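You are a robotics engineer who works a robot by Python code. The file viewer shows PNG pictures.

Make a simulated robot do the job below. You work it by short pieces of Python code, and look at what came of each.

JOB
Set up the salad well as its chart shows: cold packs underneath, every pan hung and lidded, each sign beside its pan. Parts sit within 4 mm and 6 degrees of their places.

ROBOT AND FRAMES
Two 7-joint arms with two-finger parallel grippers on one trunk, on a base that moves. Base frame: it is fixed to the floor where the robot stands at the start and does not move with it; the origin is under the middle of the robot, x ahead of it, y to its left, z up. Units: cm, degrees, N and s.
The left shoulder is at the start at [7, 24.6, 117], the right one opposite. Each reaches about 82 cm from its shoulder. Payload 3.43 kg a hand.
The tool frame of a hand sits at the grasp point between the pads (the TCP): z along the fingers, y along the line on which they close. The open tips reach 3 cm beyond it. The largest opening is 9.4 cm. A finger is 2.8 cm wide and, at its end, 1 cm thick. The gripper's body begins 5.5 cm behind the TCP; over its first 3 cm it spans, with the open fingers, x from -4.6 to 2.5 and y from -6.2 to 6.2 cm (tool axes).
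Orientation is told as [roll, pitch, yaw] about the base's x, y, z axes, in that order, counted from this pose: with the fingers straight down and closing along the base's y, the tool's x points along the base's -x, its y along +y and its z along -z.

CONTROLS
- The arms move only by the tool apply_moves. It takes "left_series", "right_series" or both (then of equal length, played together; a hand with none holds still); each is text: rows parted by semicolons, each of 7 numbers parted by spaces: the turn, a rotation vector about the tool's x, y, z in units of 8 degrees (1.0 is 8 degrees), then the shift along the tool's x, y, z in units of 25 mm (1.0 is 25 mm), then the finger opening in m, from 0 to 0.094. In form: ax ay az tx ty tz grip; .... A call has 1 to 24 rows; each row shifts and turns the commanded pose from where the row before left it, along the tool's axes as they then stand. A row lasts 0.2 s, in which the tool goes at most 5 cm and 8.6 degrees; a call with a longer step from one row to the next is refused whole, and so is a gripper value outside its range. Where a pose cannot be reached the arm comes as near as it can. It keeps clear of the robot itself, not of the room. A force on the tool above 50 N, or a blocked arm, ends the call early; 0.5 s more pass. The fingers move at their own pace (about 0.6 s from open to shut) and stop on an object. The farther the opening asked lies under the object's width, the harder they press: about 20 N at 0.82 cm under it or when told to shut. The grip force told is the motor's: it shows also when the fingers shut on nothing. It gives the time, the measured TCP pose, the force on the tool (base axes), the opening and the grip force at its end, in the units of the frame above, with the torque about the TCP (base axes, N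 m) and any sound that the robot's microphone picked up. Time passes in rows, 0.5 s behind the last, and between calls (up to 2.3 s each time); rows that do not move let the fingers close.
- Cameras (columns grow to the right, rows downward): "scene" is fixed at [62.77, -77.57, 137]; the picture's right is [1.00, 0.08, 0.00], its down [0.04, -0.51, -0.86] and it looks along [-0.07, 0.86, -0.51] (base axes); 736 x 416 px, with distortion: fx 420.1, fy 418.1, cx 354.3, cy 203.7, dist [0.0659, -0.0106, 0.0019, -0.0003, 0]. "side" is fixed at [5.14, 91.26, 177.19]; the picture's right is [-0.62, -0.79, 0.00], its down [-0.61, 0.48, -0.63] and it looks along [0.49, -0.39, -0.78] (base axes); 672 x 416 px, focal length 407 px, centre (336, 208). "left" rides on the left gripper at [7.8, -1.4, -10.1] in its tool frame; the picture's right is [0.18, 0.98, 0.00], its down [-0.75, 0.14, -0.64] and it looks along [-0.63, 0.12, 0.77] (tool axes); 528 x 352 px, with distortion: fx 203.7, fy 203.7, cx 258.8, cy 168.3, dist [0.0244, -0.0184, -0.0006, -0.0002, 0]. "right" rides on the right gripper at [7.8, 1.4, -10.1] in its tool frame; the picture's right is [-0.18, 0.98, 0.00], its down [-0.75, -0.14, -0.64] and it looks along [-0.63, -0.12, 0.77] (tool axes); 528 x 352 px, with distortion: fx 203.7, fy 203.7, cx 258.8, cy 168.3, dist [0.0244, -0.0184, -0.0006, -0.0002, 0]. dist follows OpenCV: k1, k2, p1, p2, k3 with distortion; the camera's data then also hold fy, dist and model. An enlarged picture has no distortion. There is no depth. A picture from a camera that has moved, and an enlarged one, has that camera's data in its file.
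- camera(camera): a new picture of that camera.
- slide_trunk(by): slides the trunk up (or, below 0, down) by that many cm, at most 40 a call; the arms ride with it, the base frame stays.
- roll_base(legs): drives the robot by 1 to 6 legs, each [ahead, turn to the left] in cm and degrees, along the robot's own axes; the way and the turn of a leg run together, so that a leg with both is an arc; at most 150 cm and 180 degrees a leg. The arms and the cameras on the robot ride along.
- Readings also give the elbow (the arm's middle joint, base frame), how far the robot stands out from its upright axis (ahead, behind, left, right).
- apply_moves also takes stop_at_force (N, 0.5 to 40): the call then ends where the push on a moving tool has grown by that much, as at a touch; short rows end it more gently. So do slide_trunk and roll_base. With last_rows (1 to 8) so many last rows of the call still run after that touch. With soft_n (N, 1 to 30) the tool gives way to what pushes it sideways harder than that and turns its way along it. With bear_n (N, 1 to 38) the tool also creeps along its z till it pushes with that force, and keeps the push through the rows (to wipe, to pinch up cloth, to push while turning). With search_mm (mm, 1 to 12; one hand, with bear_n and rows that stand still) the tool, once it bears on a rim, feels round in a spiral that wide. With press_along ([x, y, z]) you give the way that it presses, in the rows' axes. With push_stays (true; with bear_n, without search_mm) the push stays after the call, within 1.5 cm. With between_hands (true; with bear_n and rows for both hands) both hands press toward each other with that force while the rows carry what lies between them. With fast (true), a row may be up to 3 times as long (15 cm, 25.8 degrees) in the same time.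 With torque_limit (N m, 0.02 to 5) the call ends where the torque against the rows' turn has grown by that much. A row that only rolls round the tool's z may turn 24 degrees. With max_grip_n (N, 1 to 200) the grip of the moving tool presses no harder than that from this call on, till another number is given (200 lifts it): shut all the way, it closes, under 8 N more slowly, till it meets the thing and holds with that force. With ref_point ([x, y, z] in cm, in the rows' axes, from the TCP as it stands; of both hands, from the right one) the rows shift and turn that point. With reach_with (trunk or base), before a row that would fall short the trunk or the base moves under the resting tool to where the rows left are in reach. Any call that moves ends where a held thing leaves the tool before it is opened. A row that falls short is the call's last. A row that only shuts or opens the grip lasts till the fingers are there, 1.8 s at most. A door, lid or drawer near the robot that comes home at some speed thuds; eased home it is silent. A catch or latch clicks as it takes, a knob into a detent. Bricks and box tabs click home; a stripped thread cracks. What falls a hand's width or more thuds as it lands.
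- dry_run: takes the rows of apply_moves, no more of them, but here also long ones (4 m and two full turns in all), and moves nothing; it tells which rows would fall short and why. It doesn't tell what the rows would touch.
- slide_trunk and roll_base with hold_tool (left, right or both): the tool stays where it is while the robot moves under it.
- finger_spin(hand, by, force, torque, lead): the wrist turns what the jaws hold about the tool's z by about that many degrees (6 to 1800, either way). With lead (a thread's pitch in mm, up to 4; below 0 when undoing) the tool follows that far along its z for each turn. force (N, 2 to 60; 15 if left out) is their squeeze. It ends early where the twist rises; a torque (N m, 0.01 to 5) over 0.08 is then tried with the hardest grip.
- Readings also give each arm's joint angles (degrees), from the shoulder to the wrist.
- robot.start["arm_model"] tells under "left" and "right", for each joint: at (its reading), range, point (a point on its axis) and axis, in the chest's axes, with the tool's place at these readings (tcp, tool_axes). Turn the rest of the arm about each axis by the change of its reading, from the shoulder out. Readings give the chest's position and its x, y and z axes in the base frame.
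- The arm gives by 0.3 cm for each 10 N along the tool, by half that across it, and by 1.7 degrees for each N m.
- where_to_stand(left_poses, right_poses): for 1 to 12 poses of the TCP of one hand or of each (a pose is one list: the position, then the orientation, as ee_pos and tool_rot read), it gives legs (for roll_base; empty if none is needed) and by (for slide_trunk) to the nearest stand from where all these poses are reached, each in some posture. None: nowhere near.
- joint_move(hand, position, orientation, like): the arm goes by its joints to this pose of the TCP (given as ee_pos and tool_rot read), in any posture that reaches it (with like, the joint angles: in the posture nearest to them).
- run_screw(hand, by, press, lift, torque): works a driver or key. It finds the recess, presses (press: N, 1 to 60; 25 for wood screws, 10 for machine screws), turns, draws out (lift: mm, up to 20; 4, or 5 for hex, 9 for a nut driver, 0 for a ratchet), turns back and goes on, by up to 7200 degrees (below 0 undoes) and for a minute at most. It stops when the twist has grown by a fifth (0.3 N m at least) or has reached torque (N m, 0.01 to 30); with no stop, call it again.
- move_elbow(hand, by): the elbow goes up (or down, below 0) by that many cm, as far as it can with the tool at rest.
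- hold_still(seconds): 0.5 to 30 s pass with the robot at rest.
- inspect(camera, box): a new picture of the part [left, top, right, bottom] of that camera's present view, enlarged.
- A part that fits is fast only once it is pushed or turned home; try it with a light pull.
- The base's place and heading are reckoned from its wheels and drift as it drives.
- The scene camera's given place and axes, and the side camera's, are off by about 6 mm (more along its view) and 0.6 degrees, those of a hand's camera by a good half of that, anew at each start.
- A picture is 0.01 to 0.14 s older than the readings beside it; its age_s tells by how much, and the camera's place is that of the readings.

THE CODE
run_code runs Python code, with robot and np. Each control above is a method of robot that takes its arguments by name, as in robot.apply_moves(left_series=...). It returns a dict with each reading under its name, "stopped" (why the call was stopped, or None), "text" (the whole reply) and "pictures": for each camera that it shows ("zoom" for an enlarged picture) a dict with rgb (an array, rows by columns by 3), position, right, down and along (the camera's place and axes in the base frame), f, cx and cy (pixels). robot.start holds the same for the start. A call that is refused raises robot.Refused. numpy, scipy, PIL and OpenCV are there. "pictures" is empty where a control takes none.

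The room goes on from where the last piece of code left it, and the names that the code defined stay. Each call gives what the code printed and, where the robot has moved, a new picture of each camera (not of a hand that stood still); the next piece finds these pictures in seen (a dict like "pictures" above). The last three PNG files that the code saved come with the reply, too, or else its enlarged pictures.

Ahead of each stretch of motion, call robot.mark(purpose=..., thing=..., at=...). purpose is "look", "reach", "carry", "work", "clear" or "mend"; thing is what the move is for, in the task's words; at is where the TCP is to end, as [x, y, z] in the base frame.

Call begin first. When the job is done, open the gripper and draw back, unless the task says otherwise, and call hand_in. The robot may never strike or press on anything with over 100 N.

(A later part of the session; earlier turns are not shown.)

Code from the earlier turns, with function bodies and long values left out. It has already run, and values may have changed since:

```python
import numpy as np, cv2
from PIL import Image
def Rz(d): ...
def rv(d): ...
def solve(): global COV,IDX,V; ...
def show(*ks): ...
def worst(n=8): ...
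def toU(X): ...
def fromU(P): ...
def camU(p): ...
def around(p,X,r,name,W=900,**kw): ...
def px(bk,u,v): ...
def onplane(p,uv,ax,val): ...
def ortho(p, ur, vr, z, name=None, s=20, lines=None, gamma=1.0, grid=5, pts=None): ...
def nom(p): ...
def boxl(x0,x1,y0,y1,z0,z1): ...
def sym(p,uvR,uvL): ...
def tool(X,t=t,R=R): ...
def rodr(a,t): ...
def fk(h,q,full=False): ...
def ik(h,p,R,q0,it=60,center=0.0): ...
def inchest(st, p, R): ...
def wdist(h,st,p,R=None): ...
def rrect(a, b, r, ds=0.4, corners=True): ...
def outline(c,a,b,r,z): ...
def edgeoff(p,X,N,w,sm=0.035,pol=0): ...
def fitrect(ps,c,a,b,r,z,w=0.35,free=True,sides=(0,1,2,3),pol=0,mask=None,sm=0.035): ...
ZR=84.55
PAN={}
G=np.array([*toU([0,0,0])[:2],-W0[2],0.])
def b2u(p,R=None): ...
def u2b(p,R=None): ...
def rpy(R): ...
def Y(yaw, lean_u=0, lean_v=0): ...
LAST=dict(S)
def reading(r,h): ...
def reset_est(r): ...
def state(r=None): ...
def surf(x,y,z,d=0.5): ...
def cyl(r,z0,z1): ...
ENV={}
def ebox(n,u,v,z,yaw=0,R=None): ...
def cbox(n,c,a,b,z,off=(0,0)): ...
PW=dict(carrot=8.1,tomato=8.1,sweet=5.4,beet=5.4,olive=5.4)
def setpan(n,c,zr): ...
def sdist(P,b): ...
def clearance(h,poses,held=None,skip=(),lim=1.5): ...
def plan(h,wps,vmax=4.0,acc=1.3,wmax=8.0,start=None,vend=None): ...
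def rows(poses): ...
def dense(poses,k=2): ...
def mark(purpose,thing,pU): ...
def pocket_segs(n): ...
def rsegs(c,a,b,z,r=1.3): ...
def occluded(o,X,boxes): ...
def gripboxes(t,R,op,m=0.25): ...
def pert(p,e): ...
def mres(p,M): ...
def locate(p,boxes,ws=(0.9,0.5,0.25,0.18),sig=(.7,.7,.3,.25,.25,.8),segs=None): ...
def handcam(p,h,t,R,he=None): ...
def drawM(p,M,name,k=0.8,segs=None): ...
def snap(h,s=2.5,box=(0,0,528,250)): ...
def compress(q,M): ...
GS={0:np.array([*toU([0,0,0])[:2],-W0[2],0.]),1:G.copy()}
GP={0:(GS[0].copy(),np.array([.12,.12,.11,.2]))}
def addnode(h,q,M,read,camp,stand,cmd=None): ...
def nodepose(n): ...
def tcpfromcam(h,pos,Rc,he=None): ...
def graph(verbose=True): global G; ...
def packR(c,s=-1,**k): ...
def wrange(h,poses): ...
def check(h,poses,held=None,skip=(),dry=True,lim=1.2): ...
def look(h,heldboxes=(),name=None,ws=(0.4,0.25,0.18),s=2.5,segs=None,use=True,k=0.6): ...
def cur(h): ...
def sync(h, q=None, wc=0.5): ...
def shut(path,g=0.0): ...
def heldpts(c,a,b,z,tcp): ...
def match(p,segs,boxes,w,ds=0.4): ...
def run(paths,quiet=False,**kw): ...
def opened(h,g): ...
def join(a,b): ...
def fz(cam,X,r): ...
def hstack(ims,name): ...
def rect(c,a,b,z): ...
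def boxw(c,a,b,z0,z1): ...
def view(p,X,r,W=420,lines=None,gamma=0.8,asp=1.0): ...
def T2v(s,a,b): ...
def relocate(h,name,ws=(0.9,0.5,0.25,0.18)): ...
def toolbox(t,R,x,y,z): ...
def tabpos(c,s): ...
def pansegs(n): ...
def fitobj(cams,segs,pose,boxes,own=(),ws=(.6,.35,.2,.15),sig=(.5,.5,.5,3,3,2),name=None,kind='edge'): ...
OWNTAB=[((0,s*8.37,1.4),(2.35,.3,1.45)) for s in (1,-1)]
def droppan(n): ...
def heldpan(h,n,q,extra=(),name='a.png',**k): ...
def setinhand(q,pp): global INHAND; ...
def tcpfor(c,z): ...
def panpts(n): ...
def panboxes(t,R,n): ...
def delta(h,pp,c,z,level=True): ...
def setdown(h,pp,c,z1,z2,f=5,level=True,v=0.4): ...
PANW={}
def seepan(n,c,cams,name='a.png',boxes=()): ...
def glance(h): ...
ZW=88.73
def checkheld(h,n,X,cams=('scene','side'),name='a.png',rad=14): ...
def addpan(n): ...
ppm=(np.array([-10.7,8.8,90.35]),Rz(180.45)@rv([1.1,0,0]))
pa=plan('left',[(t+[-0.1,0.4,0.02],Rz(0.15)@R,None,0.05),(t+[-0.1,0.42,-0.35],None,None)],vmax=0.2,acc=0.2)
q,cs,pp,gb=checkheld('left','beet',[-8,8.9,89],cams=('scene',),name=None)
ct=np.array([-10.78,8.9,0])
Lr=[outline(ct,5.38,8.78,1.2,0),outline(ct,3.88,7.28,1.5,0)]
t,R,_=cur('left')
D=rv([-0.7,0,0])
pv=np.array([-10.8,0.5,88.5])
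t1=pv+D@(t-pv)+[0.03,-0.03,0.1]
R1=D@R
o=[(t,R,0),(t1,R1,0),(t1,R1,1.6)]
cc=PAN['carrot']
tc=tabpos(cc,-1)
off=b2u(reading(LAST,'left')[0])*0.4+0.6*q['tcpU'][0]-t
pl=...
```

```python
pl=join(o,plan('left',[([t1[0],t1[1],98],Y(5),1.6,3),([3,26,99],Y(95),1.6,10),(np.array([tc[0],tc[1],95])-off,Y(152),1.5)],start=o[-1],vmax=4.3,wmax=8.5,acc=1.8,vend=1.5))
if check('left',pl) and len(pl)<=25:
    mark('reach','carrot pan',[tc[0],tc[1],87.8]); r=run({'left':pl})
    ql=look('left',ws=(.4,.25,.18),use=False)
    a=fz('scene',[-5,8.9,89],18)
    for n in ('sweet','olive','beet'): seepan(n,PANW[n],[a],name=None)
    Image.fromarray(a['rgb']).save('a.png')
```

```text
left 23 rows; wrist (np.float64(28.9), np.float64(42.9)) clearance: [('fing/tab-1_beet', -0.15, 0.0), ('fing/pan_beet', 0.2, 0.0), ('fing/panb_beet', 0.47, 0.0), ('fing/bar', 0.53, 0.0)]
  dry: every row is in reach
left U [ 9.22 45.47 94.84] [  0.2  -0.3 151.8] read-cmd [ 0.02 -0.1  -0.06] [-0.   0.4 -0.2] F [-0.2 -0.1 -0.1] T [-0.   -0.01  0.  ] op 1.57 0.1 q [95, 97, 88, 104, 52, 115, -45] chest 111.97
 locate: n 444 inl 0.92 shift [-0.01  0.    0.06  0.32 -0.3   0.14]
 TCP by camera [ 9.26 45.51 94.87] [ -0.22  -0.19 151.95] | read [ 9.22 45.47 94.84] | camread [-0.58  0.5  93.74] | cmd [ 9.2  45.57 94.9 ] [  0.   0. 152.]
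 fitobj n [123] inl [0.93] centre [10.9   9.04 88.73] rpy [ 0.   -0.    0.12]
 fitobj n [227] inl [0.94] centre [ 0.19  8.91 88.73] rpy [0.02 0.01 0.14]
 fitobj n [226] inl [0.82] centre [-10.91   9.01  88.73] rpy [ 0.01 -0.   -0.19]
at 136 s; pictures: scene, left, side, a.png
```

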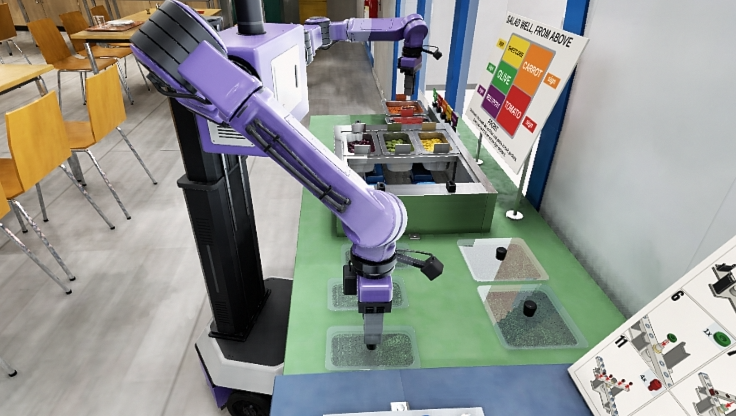

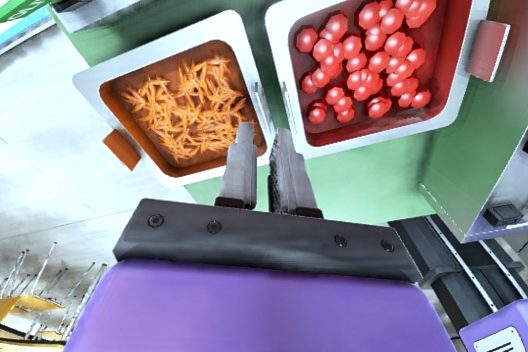

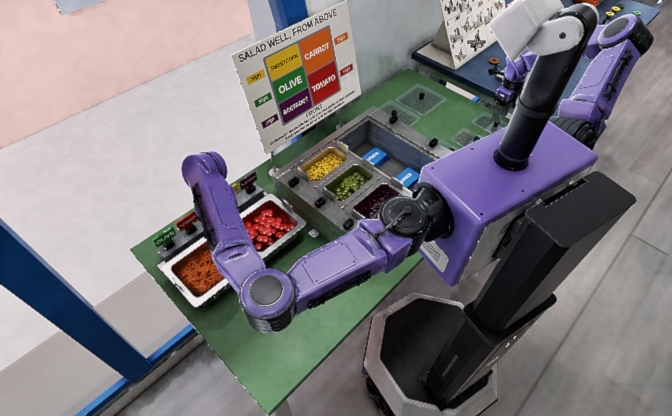

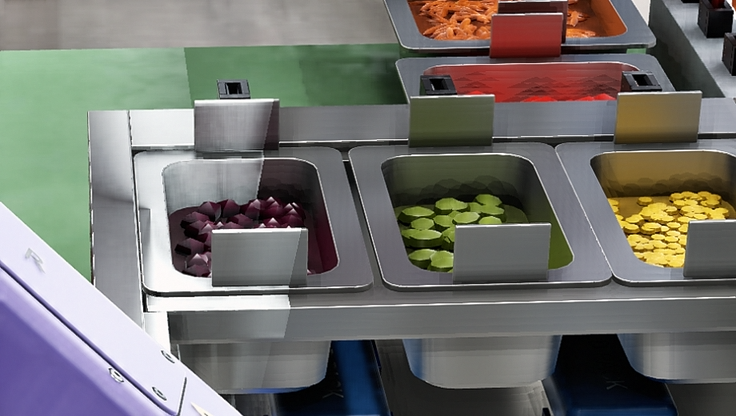

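```python
def fullpan(n,name=None):
    c=PANW[n]; X=[c[0],c[1],89]; cams=[fz('scene',X,11),fz('side',X,13)]
    ex=[b for k,b in ENV.items() if not k.endswith('_'+n) or k.startswith(('sock','sign','rsock'))]
    return fitobj(cams,rsegs((0,0,0),PW[n]-1.52,7.28,0,1.6),(np.array([c[0],c[1],ZW]),Rz(c[2])),ex,OWNTAB,ws=(.3,.2,.12),sig=(.3,.3,.3,1,1,1),name=name),cams
for n in ('beet','olive','sweet'): pz,cams=fullpan(n,'a.png')
hstack([view(cams[0],[12,0,88.7],6,W=700,asp=.5)[0],view(cams[1],[12,2,88.7],6,W=600,asp=.6)[0]],'b.png')
```

```text
fitobj n [89, 75] inl [0.99, 0.84] centre [-10.93   9.09  88.81] rpy [ 0.   -0.64  0.07]
 fitobj n [90, 91] inl [1.0, 0.93] centre [ 0.18  9.14 88.78] rpy [-0.99  0.02 -0.37]
 fitobj n [83, 92] inl [0.99, 0.95] centre [10.85  8.83 88.85] rpy [0.07 0.19 0.18]
at 136 s; pictures: a.png, b.png
```

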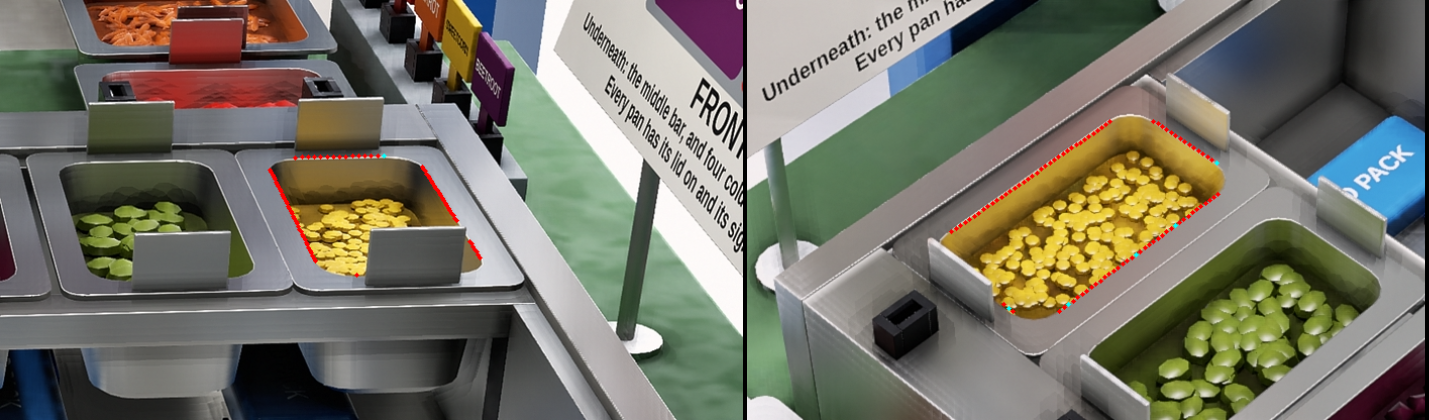

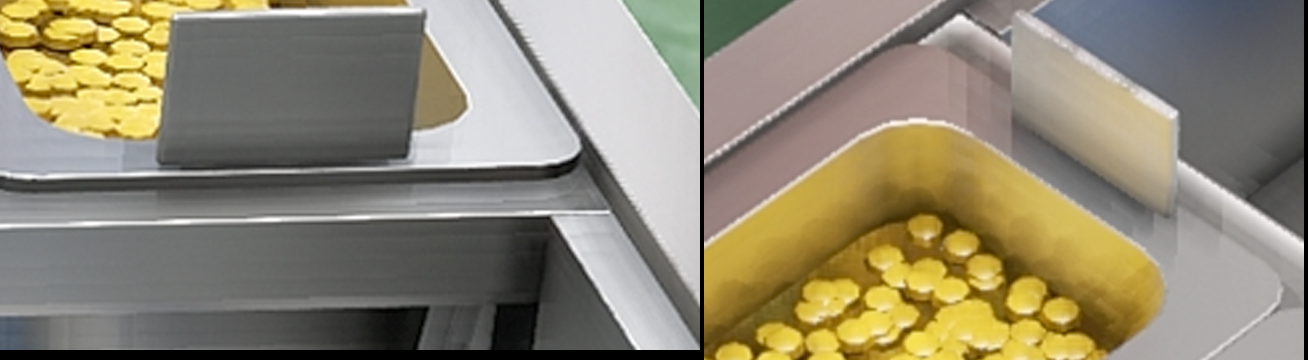

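```python
ZW=88.78
PANW.update(sweet=np.array([10.9,8.85,0.13]),olive=np.array([0.19,9.03,0.1]),beet=np.array([-10.91,9.05,-0.1]))
for n in PANW: addpan(n)
sync('left',ql)
pa=plan('left',[([tc[0],tc[1],91.2],Y(cc[2]+180),1.5,0.6),([tc[0],tc[1],87.75],None,1.5)],vmax=1.8,acc=0.9,vend=0.5); check('left',pa,dry=False)
r=run({'left':shut(pa)})
t,R,_=cur('left'); INHAND=((np.array([*cc[:2],ZR])-t)@R,R.T@Rz(cc[2])); droppan('carrot')
mark('carry','carrot pan',[8.15,-17.3,92])
r=run({'left':plan('left',[(t+[0,0,3],None,None)],vmax=0.6,acc=0.4)})
q=look('left',panboxes(np.array([*cc[:2],ZR+3]),Rz(cc[2]),'carrot'),ws=(.4,.3,.2),use=False)
pp=heldpan('left','carrot',q,ws=(1.2,.7,.35,.2))
```

```text
left 8 rows; wrist (np.float64(42.9), np.float64(43.2)) clearance: [('fing/tab1_tomato', 0.2, 8.0), ('fing/pan_carrot', 0.2, 8.0), ('fing/pan_tomato', 0.31, 8.0), ('fing/panb_carrot', 0.45, 8.0), ('fing/tab-1_carrot', 0.6, 8.0)]
left U [ 9.22 45.38 87.84] [  -0.1    0.1 -179.7] read-cmd [-0.03  0.03  0.09] [ 0.1 -0.1 -0.1] F [ 0.3 -0.3  2.8] T [-0.    0.07 -0.02] op 0.29 19.8 q [94, 97, 78, 104, 58, 98, -8] chest 112.35
left U [ 9.15 45.35 90.82] [   0.4    0.3 -179.6] read-cmd [-0.1  -0.    0.07] [-0.4 -0.3 -0. ] F [-0.6  0.1 -7.9] T [-0.47 -0.04 -0.01] op 0.76 19.6 q [96, 98, 81, 105, 56, 105, -11] chest 112.35
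 locate: n 243 inl 0.88 shift [ 0.03  0.02  0.13  0.29 -0.04  0.11]
 TCP by camera [ 9.18 45.4  90.93] [   0.11    0.35 -179.49] | read [ 9.15 45.35 90.82] | camread [-0.58  0.5  93.74] | cmd [ 9.25 45.35 90.75] [   0.      0.   -179.58]
 fitobj n [68] inl [0.9] centre [ 9.33 53.47 87.69] rpy [ 2.   -0.95 -0.91]
at 141 s; pictures: scene, left, side, a.png
```

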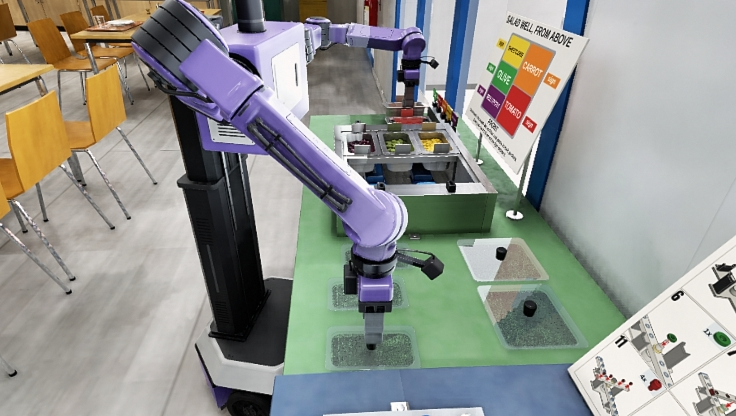

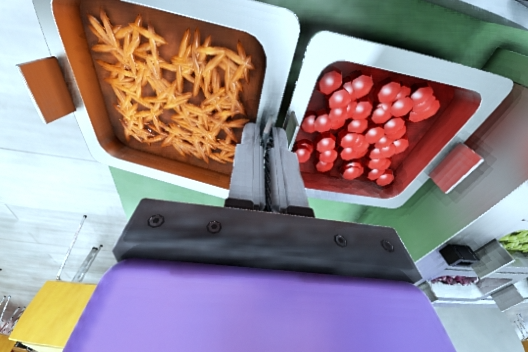

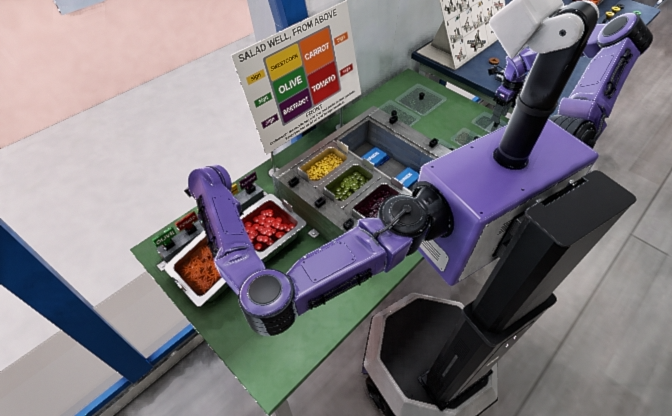

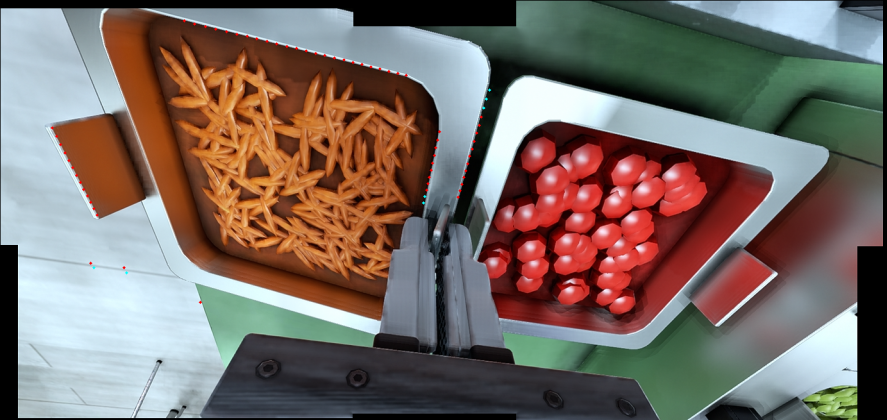

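```python
t,R=q['tcpU']; D=rv([-10.5,0,0]); pv=np.array([9.25,45.35,88.9])
pp=fitobj([q],pansegs('carrot'),(pv+D@(np.array([9.19,53.72,87.55])-pv),D@Rz(0.4)),gripboxes(t,R,.8,.4)+list(ENV.values()),OWNTAB,ws=(.8,.5,.3,.2))
print('far bottom edge z',(pp[0]+pp[1]@[0,6.9,-6.5])[2])
c0=cur('left'); r=run({'left':[c0,c0,c0,c0]},max_grip_n=60); print(r['text'][-400:])
```

```text
fitobj n [143] inl [0.99] centre [ 9.14 53.24 86.  ] rpy [-12.67  -0.35   0.57]
far bottom edge z 78.14438697802301
left U [ 9.14 45.34 90.82] [   0.4    0.1 -179.6] read-cmd [-0.1  -0.01  0.07] [-0.4 -0.1 -0. ] F [ 0.1 -0.9 -7.7] T [-0.51  0.02  0.  ] op 0.76 19.7 q [96, 98, 81, 105, 56, 105, -11] chest 112.35
 [154.7, 54.4, -14.2, 98.6, 110.6, 56.1, -28.6]
right_elbow: [36.22, -22.94, 125.92]
left joints allow a turn about the tool's z of: [160.0, -180.0]
trunk travel left (down, up): [-70.4, 13.6]
robot x, y, heading: [24.77, 27.11, -6.6]
stands out: [53.0, 27.2, 60.7, 57.4]
chest position: [25.17, 27.23, 112.35]
chest axes: [[0.9939, -0.1102, -0.0007], [0.1102, 0.9939, -0.001], [0.0008, 0.0009, 1.0]]
at 142 s; pictures: scene, side
```

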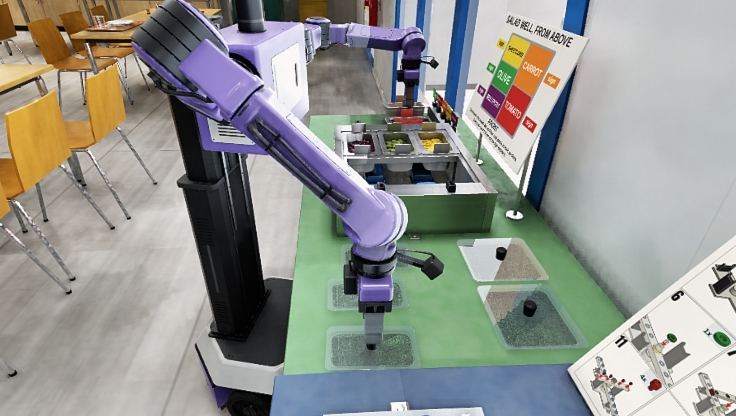

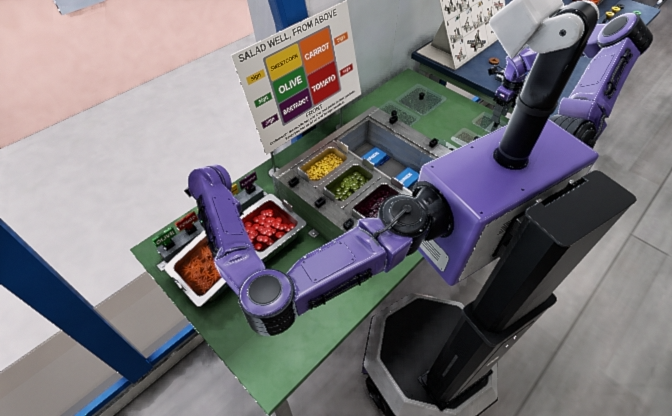

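```python
t,R,_=cur('left'); mark('mend','carrot pan',[9.25,45.35,87.8])
r=run({'left':plan('left',[(t+[0,0,-2.92],None,None)],vmax=0.5,acc=0.35)},max_grip_n=200)
q=look('left',panboxes(np.array([*cc[:2],ZR]),Rz(cc[2]),'carrot'),ws=(.4,.3,.2),use=False)
pp=heldpan('left','carrot',q,ws=(.6,.35,.2),name='a.png')
def nowstand():
    b=LAST['robot x, y, heading']; return np.array([*b2u([b[0],b[1],0])[:2],b[2]+G[2],LAST['chest position'][2]])
def asif(st,p,R):
    n=nowstand(); x,Rr=inchest(st,p,R); return Rz(n[2])@x+[n[0],n[1],n[3]],Rz(n[2])@Rr
def wts(st,L,Rr):
    f=lambda P:[[*np.round(u2b(*asif(st,p,R))[0],2).tolist(),*np.round(rpy(u2b(*asif(st,p,R))[1]),2).tolist()] for p,R in P]
    kw={}
    if L: kw['left_poses']=f(L)
    if Rr: kw['right_poses']=f(Rr)
    return robot.where_to_stand(**kw)['text']
Yb=Y(180)
Lp=[((8.5,42.9,87.8),Yb),((8.5,42.9,103),Yb),((7,-.55,92),Yb),((7,-.55,103),Yb),((-7,-.55,92),Yb),((-7,-.55,103),Yb),((9.1,62.1,87.8),Yb)]
Rp=[((8.5,26.2,87.8),Yb),((8.5,26.2,103),Yb),((8.5,-17.3,92),Yb),((8.5,-17.3,103),Yb),((-8.5,-17.3,92),Yb),((-8.5,-17.3,103),Yb)]
for st in [(-42,13,3,112),(-43,15,0,112),(-43,17,0,112),(-42,15,-3,112),(-44,14,4,112),(-42.4,4.3,10,112)]:
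    print(st,[round(wdist('left',st,p,R),1) for p,R in Lp],[round(wdist('right',st,p,R),1) for p,R in Rp]); print('   ',wts(st,Lp,Rp)[:300])
```

```text
left U [ 9.05 45.34 88.06] [   0.3    0.1 -179.6] read-cmd [-0.19 -0.01  0.23] [-0.3 -0.1 -0. ] F [ 0.1 -1.2 -5.4] T [-0.42  0.07 -0.02] op 0.32 20.0 q [95, 97, 77, 105, 57, 99, -8] chest 112.35
 locate: n 148 inl 0.95 shift [ 0.01  0.13  0.09  0.2  -0.08  0.11]
 TCP by camera [ 9.08 45.49 88.13] [   0.1     0.19 -179.48] | read [ 9.05 45.34 88.06] | camread [-0.58  0.5  93.74] | cmd [ 9.25 45.35 87.83] [   0.      0.   -179.58]
 fitobj n [118] inl [0.89] centre [ 9.02 53.89 84.77] rpy [-1.94 -0.06  0.67]
(-42, 13, 3, 112) [np.float64(45.4), np.float64(46.2), np.float64(58.0), np.float64(58.8), np.float64(48.4), np.float64(49.4), np.float64(51.7)] [np.float64(56.7), np.float64(57.3), np.float64(42.7), np.float64(43.8), np.float64(26.0), np.float64(27.8)]
    legs: [[0.0, 45.0], [10.61, 0.0], [0.0, -60.0]]
by: 0.0
(-43, 15, 0, 112) [np.float64(44.9), np.float64(45.7), np.float64(58.9), np.float64(59.7), np.float64(49.6), np.float64(50.6), np.float64(50.7)] [np.float64(57.4), np.float64(58.0), np.float64(45.2), np.float64(46.3), np.float64(28.6), np.float64(30.3)]
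    legs: [[0.0, 45.0], [10.61, 0.0], [0.0, -60.0]]
by: 0.0
(-43, 17, 0, 112) [np.float64(44.8), np.float64(45.6), np.float64(60.2), np.float64(61.1), np.float64(51.2), np.float64(52.2), np.float64(49.8)] [np.float64(56.1), np.float64(56.8), np.float64(45.6), np.float64(46.6), np.float64(29.2), np.float64(30.8)]
    legs: [[0.0, 45.0], [10.61, 0.0], [0.0, -60.0]]
by: 0.0
(-42, 15, -3, 112) [np.float64(42.7), np.float64(43.6), np.float64(56.9), np.float64(57.8), np.float64(47.9), np.float64(49.0), np.float64(48.8)] [np.float64(57.8), np.float64(58.4), np.float64(45.4), np.float64(46.5), np.float64(28.8), np.float64(30.4)]
    legs: [[0.0, 45.0], [10.61, 0.0], [0.0, -60.0]]
by: 0.0
(-44, 14, 4, 112) [np.float64(47.7), np.float64(48.4), np.float64(60.5), np.float64(61.3), np.float64(50.8), np.float64(51.7), np.float64(53.4)] [np.float64(57.1), np.float64(57.8), np.float64(44.4), np.float64(45.5), np.float64(27.8), np.float64(29.5)]
    legs: [[7.5, 0.0], [0.0, -15.0]]
by: 0.0
(-42.4, 4.3, 10, 112) [np.float64(50.3), np.float64(51.0), np.float64(55.8), np.float64(56.6), np.float64(44.7), np.float64(45.8), np.float64(58.8)] [np.float64(60.2), np.float64(60.8), np.float64(39.8), np.float64(41.0), np.float64(22.8), np.float64(24.9)]
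    legs: [[0.0, 63.4], [16.77, 0.0], [0.0, -78.4]]
by: 0.0
at 143 s; pictures: scene, left, side, a.png
```

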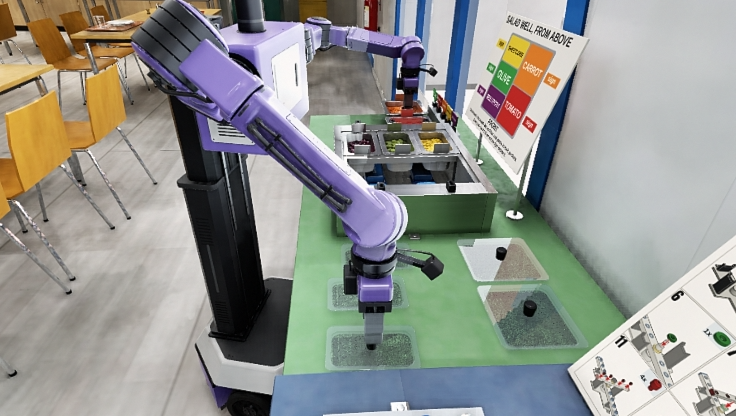

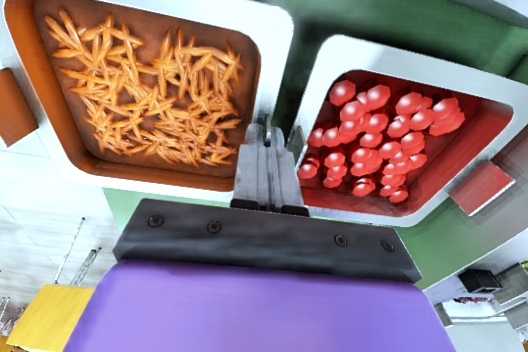

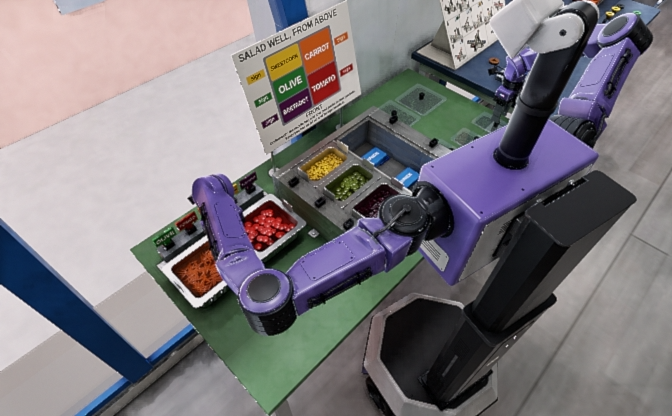

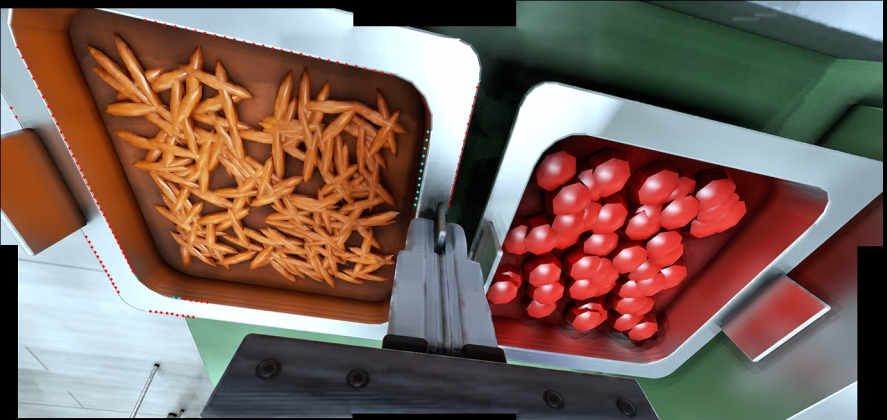

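```python
t,R,_=cur('left'); t1=t+[0,-0.05,-0.38]
PAN['carrot']=np.array([9.05,53.8,0.6]); setpan('carrot',PAN['carrot'],ZR)
n=nowstand(); ST3=np.array([-42.3,14.3,0,n[3]])
pL,RL=asif(ST3,[7,43,99],Y(180)); pR,RR=asif(ST3,[2,12,100],Y(180)); print(pL,rpy(RL),pR,rpy(RR))
o=[(t,R,0),((t+t1)/2,R,0),(t1,R,0),(t1,R,0),(t1,R,1.3)]
pl=join(o,plan('left',[([t1[0],t1[1],96],None,1.3,3),(pL,RL,1.5)],start=o[-1],vmax=2.5))
k=cur('right')[0]; pr=plan('right',[([k[0]+2,k[1]+2,98],None,2.5,8),(pR,RR,1.5)]); pr=[pr[0]]*5+pr
n_=max(len(pl),len(pr)); pl=pl+[pl[-1]]*(n_-len(pl)); pr=pr+[pr[-1]]*(n_-len(pr))
check('left',pl,dry=False);check('right',pr,dry=False)
tx=robot.dry_run(left_series=rows(pl),right_series=rows(pr))['text']; print(tx)
if tx.startswith('every'):
    mark('clear','carrot pan',pL); r=run({'left':pl,'right':pr})
    def drypair(st,seq):
        n=nowstand(); L=[cur('left')]+[(*asif(st,p,R),1.0) for (p,R),_ in seq]; Rr=[cur('right')]+[(*asif(st,p,R),1.0) for _,(p,R) in seq]
        return robot.dry_run(left_series=rows(L),right_series=rows(Rr))['text']
    def two(u,v,z,du=(0,0)): return (((u+du[0],v+8.37,z),Yb),((u+du[1],v-8.37,z),Yb))
    seq=[two(7,34.5,98),two(8.5,34.5,93),two(8.5,34.5,87.8),two(8.5,34.5,96),two(8,34,104),two(4,20,104),two(0,5,104),two(-8.15,-8.9,104),two(-8.15,-8.9,98),two(-8.15,-8.9,92),two(-8.15,-8.9,100),two(8.15,-8.9,104),two(8.15,-8.9,92)]
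    for st in [(-42.3,14.3,0,112),(-42,15,-3,112),(-42,16,0,112),(-43,15,2,112)]: print(st,drypair(st,seq)[:420])
```

```text
[12.57 19.9  99.  ] [  0.     0.   165.71] [  0.07  -8.9  100.  ] [  0.     0.   165.71]
left 23 rows; wrist (np.float64(40.7), np.float64(43.1)) clearance: [('fing/pan_carrot', -0.1, 2.0), ('fing/tab-1_carrot', -0.07, 0.0), ('fing/tab1_tomato', 0.02, 4.0), ('fing/panb_carrot', 0.15, 3.5), ('fing/pan_tomato', 0.29, 4.0)]
right 23 rows; wrist (np.float64(37.3), np.float64(45.2)) clearance: []
every row is in reach
left U [12.57 20.01 99.22] [  0.2   0.2 165.7] read-cmd [-0.01  0.11  0.22] [-0.2 -0.1 -0. ] F [ 0.1 -0.  -0.4] T [0. 0. 0.] op 1.38 0.1 q [99, 63, 89, 105, 56, 117, 3] chest 112.46
right U [  0.07  -8.89 100.03] [  0.1   0.3 165.7] read-cmd [0.   0.02 0.03] [-0.2 -0.3 -0. ] F [-0.4 -0.6 -0.4] T [-0.01  0.    0.  ] op 1.59 0.0 q [148, 2, 39, 103, 137, 64, 33] chest 112.46
(-42.3, 14.3, 0, 112) every row is in reach
(-42, 15, -3, 112) every row is in reach
(-42, 16, 0, 112) every row is in reach
(-43, 15, 2, 112) left hand would fall short: row 12 (row 12: the arm would meet the robot's body; short by 1.2 cm and 0.0 degrees; no clear posture reaches the last pose from here; it does with the base 20.0 cm ahead and 0.0 to the left; with reach_with the robot looks for a place from which the rows are in reach)
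at 149 s; pictures: scene, right, left, side
```

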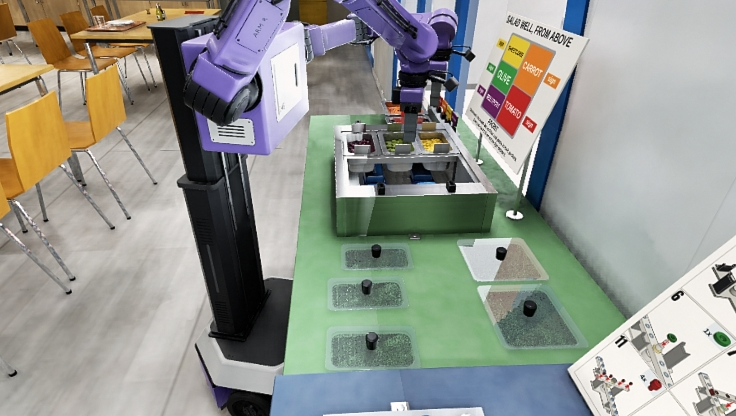

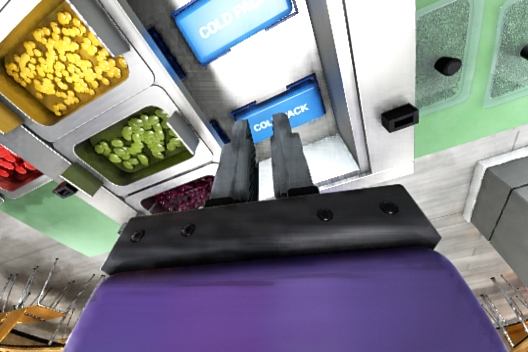

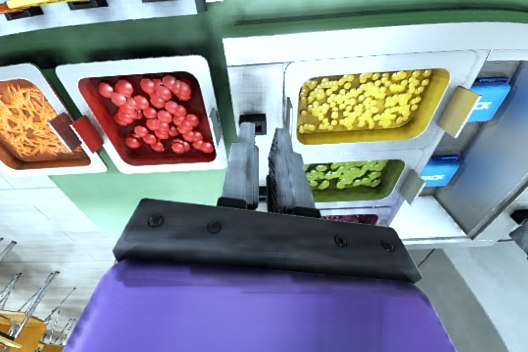

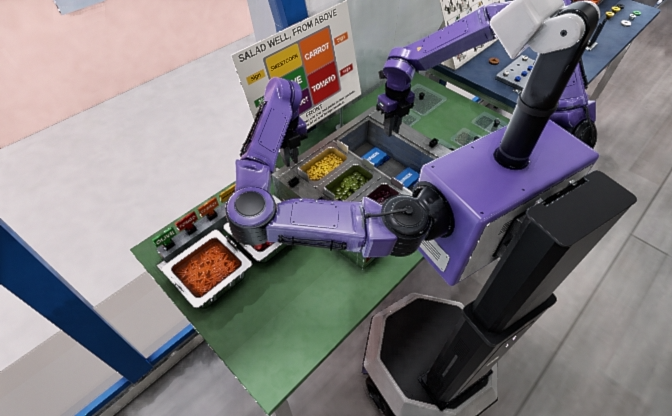

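```python
for st in [(-42,12,0,112),(-42,12,-3,112),(-42,14,-6,112),(-42,17,-3,112),(-42,18,-3,112),(-44,15,-3,112),(-40,15,-3,112),(-40,15,0,112),(-41.5,15,2,112),(-41.5,15,-1.5,117)]:
    print(st,drypair(st,seq)[:150])
hstack([seen['left']['rgb'][:100,:100]],'a.png')
```

```text
(-42, 12, 0, 112) every row is in reach
(-42, 12, -3, 112) every row is in reach
(-42, 14, -6, 112) every row is in reach
(-42, 17, -3, 112) every row is in reach
(-42, 18, -3, 112) every row is in reach
(-44, 15, -3, 112) every row is in reach
(-40, 15, -3, 112) every row is in reach
(-40, 15, 0, 112) every row is in reach
(-41.5, 15, 2, 112) every row is in reach
(-41.5, 15, -1.5, 117) every row is in reach
at 149 s; pictures: scene, side, a.png
```

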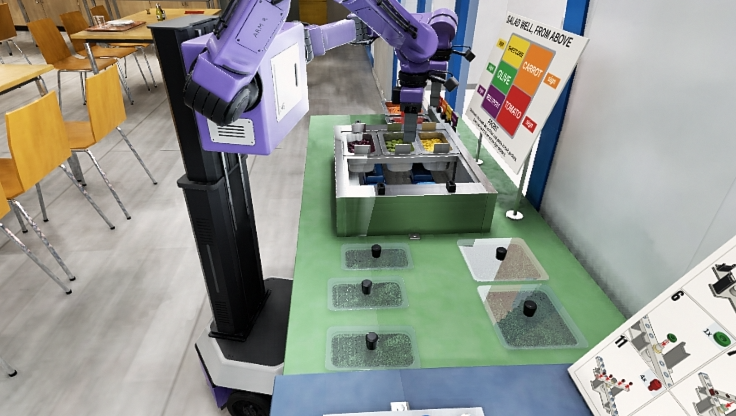

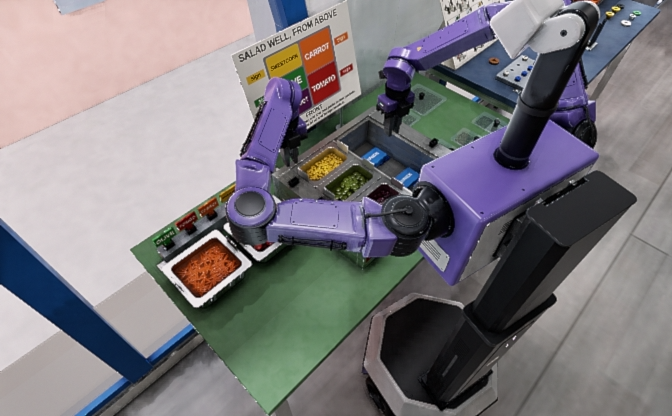

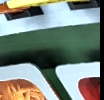

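```python
n=nowstand(); T3=np.array([-41,13.5,-1.]); pb_=n[:2]-14*np.array([np.cos(np.radians(n[2])),np.sin(np.radians(n[2]))]); d=T3[:2]-pb_; hd=np.degrees(np.arctan2(d[1],d[0]))
legs=[[-14,0],[0,round(float(hd-n[2]),1)],[round(float(np.linalg.norm(d)),1),0],[0,round(float(T3[2]-hd),1)]]; print(legs)
mark('reach','tomato pan',[8.5,42,99])
r=robot.roll_base(legs=legs); reset_est(r); print(r['stopped'])
STAND=3; GS[3]=G.copy(); GP[3]=(G.copy(),np.array([1.5,1.5,1.5,.3]))
ql=relocate('left','a.png',ws=(1.2,.7,.35,.2)); qr=relocate('right','b.png',ws=(1.2,.7,.35,.2)); graph(); state(); print(ql['tcpU'][0],qr['tcpU'][0])
```

```text
[[-14, 0], [0, 35.6], [15.9, 0], [0, -22.3]]
None
 locate: n 393 inl 0.82 shift [-0.04  0.54  0.01  0.14  0.14  0.37]
 locate: n 415 inl 0.80 shift [-0.17  0.24  0.03  0.22 -0.08  0.16]
 graph cost 39.7 nodes 18 G [-70.4  -19.21  -7.47   0.02] HE [ 0.45 -0.37 -0.18 -0.03 -0.18 -0.08] [-0.08 -0.21 -0.06  0.33 -0.18  0.35] sd [0.03 0.02 0.1 ] [0.03 0.02 0.1 ] last noise [-0.05 -0.07  0.03  0.09 -0.02 -0.03]
  left U [ 8.27 42.69 99.11] [   0.3    0.2 -179.7] F [-0.47 -0.54  0.2 ] T [ 0.04 -0.02  0.02] op 1.38 0.0 q [98.7, 62.9, 88.9, 105.5, 56.5, 116.8, 3.5]
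  right U [ 3.63 11.78 99.96] [   0.     0.1 -179.7] F [-0.85  0.41 -0.3 ] T [-0.01  0.03  0.01] op 1.59 0.0 q [148.3, 1.9, 39.4, 103.0, 136.7, 64.6, 32.4]
  base U [-40.39  13.79] 0.7 chest z 112.42
[ 8.39 42.82 99.13] [ 3.53 11.67 99.98]
at 155 s; pictures: scene, right, left, side, a.png, b.png
```

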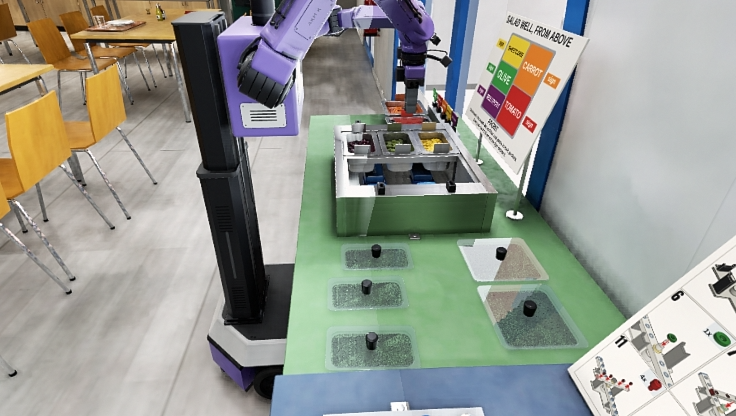

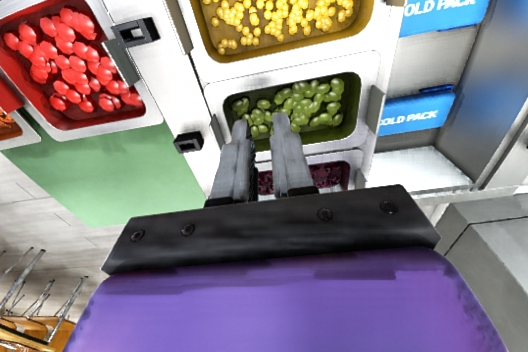

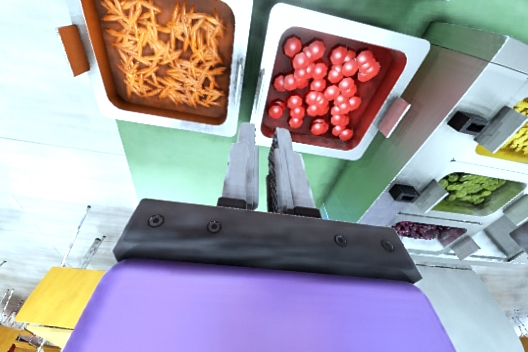

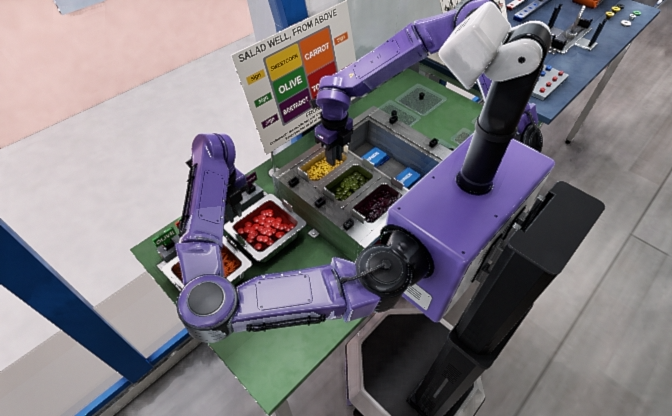

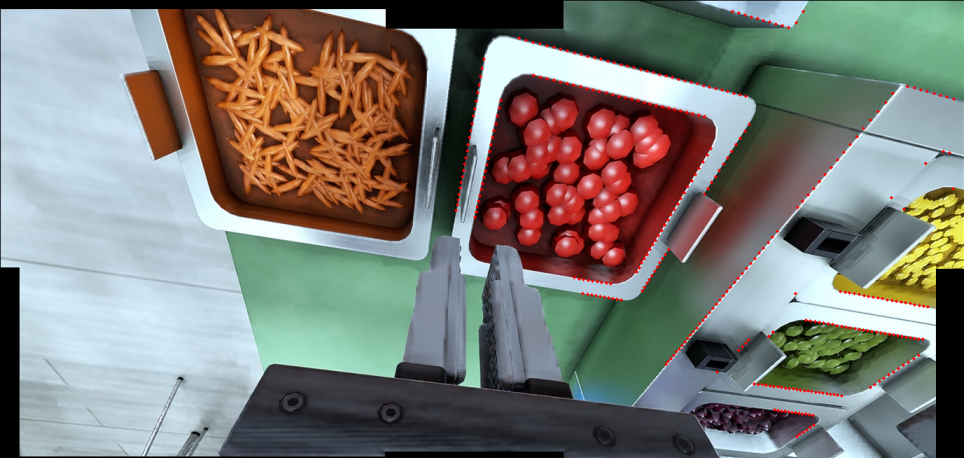

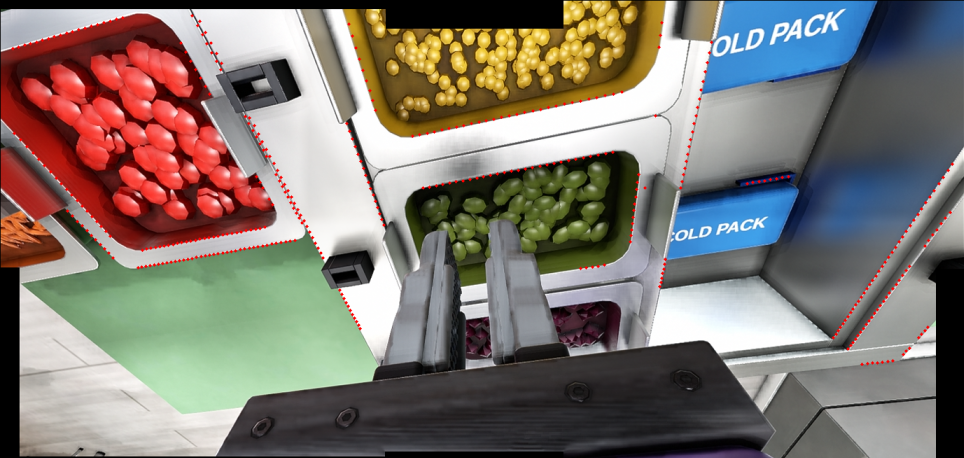

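```python
for h,q_ in (('left',ql),('right',qr)): sync(h,q_)
ctm=PAN['tomato']; gl=tabpos(ctm,1)+[1.4,0,0]; gr=tabpos(ctm,-1)+[0.9,0,0]
def pad(paths,front=()):
    n=max(len(p) for p in paths.values()); return {h:([p[0]]*(n-len(p))+p if h in front else p+[p[-1]]*(n-len(p))) for h,p in paths.items()}
def dry2(P): 
    tx=robot.dry_run(**{h+'_series':rows(p) for h,p in P.items()})['text']; print('  dry:',tx[:400]); return tx.startswith('every')
P=pad({'left':plan('left',[(gl+[0,0,91.3],Y(180),1.5)],vmax=1.6),'right':plan('right',[(gr+[0,0,98],Y(180),1.6,3.5),(gr+[0,0,91.3],None,1.6)],vmax=3)},front=('left',))
for h in P: check(h,P[h],dry=False)
if dry2(P):
    mark('reach','tomato pan',gr+[0,0,87.8]); r=run(P)
    other=lambda h:gripboxes(*b2u(*reading(LAST,'left' if h=='right' else 'right')),1.6,.5)
    ql=look('left',other('left'),ws=(.4,.25,.18)); qr=look('right',other('right'),ws=(.4,.25,.18))
    hstack([ql['rgb'][::2,::2],qr['rgb'][::2,::2]],'a.png')
```

```text
left 10 rows; wrist (np.float64(42.6), np.float64(43.9)) clearance: []
right 10 rows; wrist (np.float64(43.6), np.float64(56.5)) clearance: []
  dry: every row is in reach
left U [ 9.91 42.99 91.3 ] [  0.3   0.2 179.8] read-cmd [0.02 0.07 0.  ] [-0.3 -0.2 -0.2] F [-0.1  0.1 -0.2] T [0.   0.   0.03] op 1.38 0.1 q [90, 61, 87, 102, 56, 105, 7] chest 112.31
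right U [ 9.36 26.27 91.27] [  0.    0.  179.8] read-cmd [-0.02  0.08 -0.03] [ 0.   0.  -0.2] F [-0.1 -0.3 -0.1] T [-0.02  0.02 -0.04] op 1.59 0.1 q [115, -17, 50, 62, 115, 78, 38] chest 112.31
 locate: n 199 inl 0.91 shift [ 0.   -0.    0.1   0.15  0.08  0.06]
 graph cost 39.9 nodes 19 G [-70.4  -19.21  -7.48   0.02] HE [ 0.45 -0.37 -0.17 -0.03 -0.18 -0.08] [-0.09 -0.21 -0.06  0.33 -0.18  0.35] sd [0.03 0.02 0.1 ] [0.03 0.02 0.1 ] last noise [ 0.01 -0.01 -0.02  0.01 -0.01 -0.  ]
 TCP by camera [ 9.9  43.   91.41] [  0.15   0.12 179.89] | read [ 9.92 42.98 91.3 ] | camread [ 9.85 43.08 91.52] | cmd [ 9.9  42.91 91.3 ] [  0.     0.   179.99]
 locate: n 278 inl 0.86 shift [-0.05 -0.04 -0.01  0.03  0.06 -0.14]
 graph cost 40.8 nodes 20 G [-70.4  -19.17  -7.5    0.02] HE [ 0.45 -0.37 -0.17 -0.03 -0.18 -0.08] [-0.08 -0.21 -0.06  0.33 -0.19  0.35] sd [0.03 0.02 0.1 ] [0.03 0.02 0.1 ] last noise [ 0.02  0.04  0.02 -0.01  0.03 -0.05]
 TCP by camera [ 9.31 26.24 91.27] [ -0.03  -0.05 179.68] | read [ 9.38 26.27 91.27] | camread [ 9.2  26.12 91.24] | cmd [ 9.4  26.19 91.3 ] [  0.     0.   179.97]
at 157 s; pictures: scene, right, left, side, a.png
```

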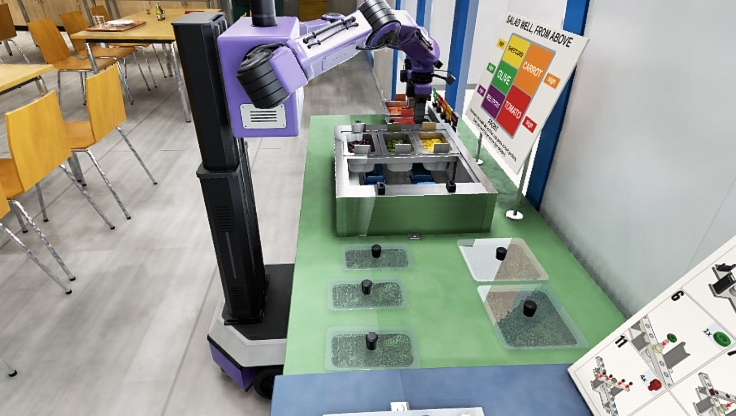

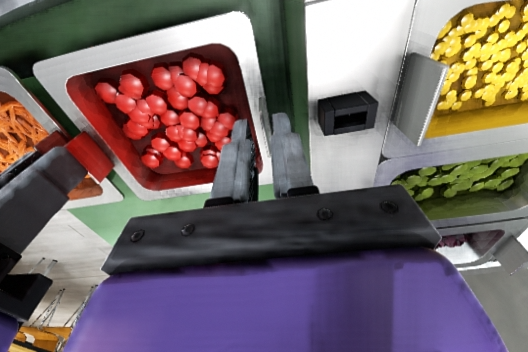

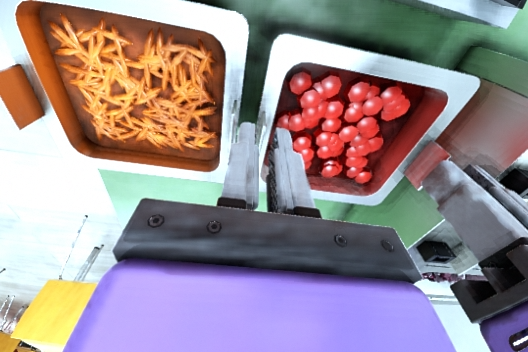

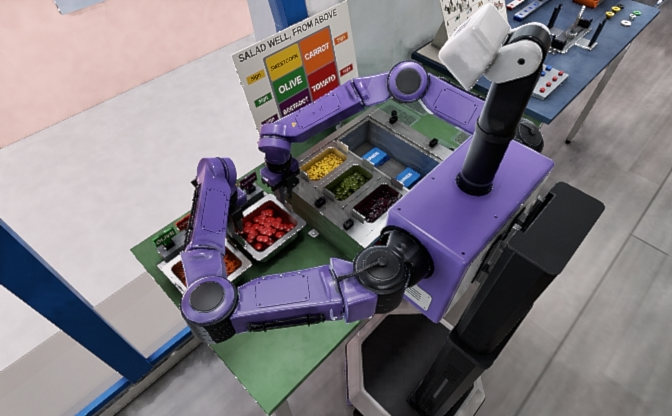

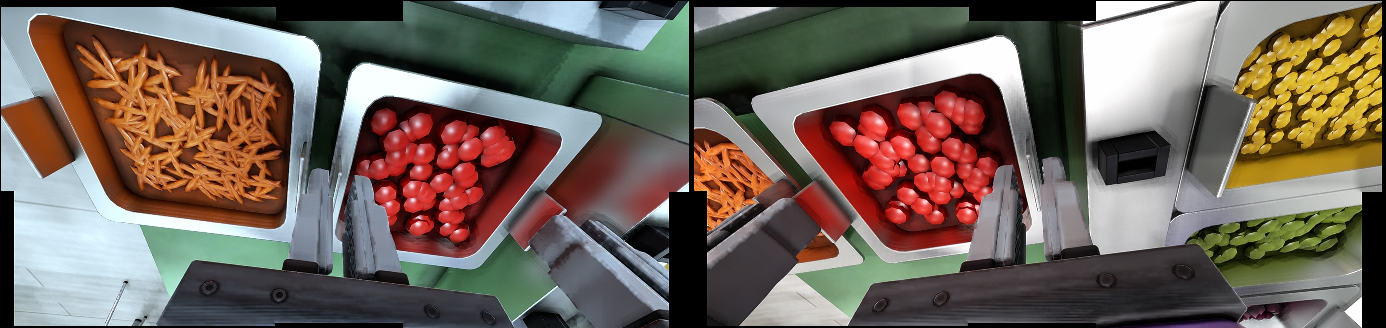

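```python
for h,q_ in (('left',ql),('right',qr)): sync(h,q_)
P=pad({h:shut(plan(h,[(g+[0,0,90.5],Y(180),None,0.3),(g+[0,0,87.88],None,None)],vmax=1.2,acc=0.7)) for h,g in (('left',gl),('right',gr))},front=('left','right'))
r=run(P)
def pairplan(obj,wps,**k):
    path=plan('left',wps,start=(obj[0],obj[1],0),**k); out={}
    for h in ('left','right'):
        t,R,g=cur(h); a=(t-obj[0])@obj[1]; B=obj[1].T@R; out[h]=[(p+Ro@a,Ro@B,0) for p,Ro,_ in path]
    return out
obj=(np.array([*ctm[:2],ZR]),Rz(ctm[2])); droppan('tomato')
IH={}
for h in ('left','right'):
    t,R,_=cur(h); IH[h]=((obj[0]-t)@R,R.T@obj[1])
P=pairplan(obj,[([8.2,34.4,101],None,None,6),([-7.8,-8.87,100.5],Rz(0),None,3.5),([-7.8,-8.87,90.3],None,None)],vmax=4.0,acc=1.1,vend=0.65)
INHAND=IH['left']; check('left',P['left'],panpts('tomato'),dry=False); check('right',P['right'],dry=False); ok=dry2(P)
```

```text
left U [ 9.85 42.88 87.84] [  -0.2    0.2 -179.8] read-cmd [-0.05 -0.04 -0.04] [ 0.2 -0.2  0.2] F [-0.4 -0.3 -0.1] T [-0.06 -0.01  0.04] op 0.27 20.4 q [86, 60, 86, 102, 56, 100, 10] chest 112.31
right U [ 9.47 26.23 87.88] [  -0.1   -0.  -179.8] read-cmd [0.08 0.05 0.  ] [0.1 0.  0.2] F [-0.6  0.6  0.2] T [ 0.06  0.01 -0.07] op 0.28 20.1 q [109, -17, 51, 61, 111, 76, 40] chest 112.31
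left 22 rows; wrist (np.float64(40.7), np.float64(48.3)) clearance: [('held/table', 0.01, 0.0), ('held/ledgeR', 0.46, 22.0), ('held/bar', 0.55, 22.0), ('held/tab-1_olive', 0.58, 22.0), ('held/tab-1_beet', 0.6, 22.0), ('fing/tab-1_carrot', 0.87, 0.0), ('held/ledgeF', 0.92, 22.0), ('fing/tab-1_beet', 0.92, 21.0)]
right 22 rows; wrist (np.float64(27.2), np.float64(56.7)) clearance: []
  dry: every row is in reach
at 159 s; pictures: scene, right, left, side
```

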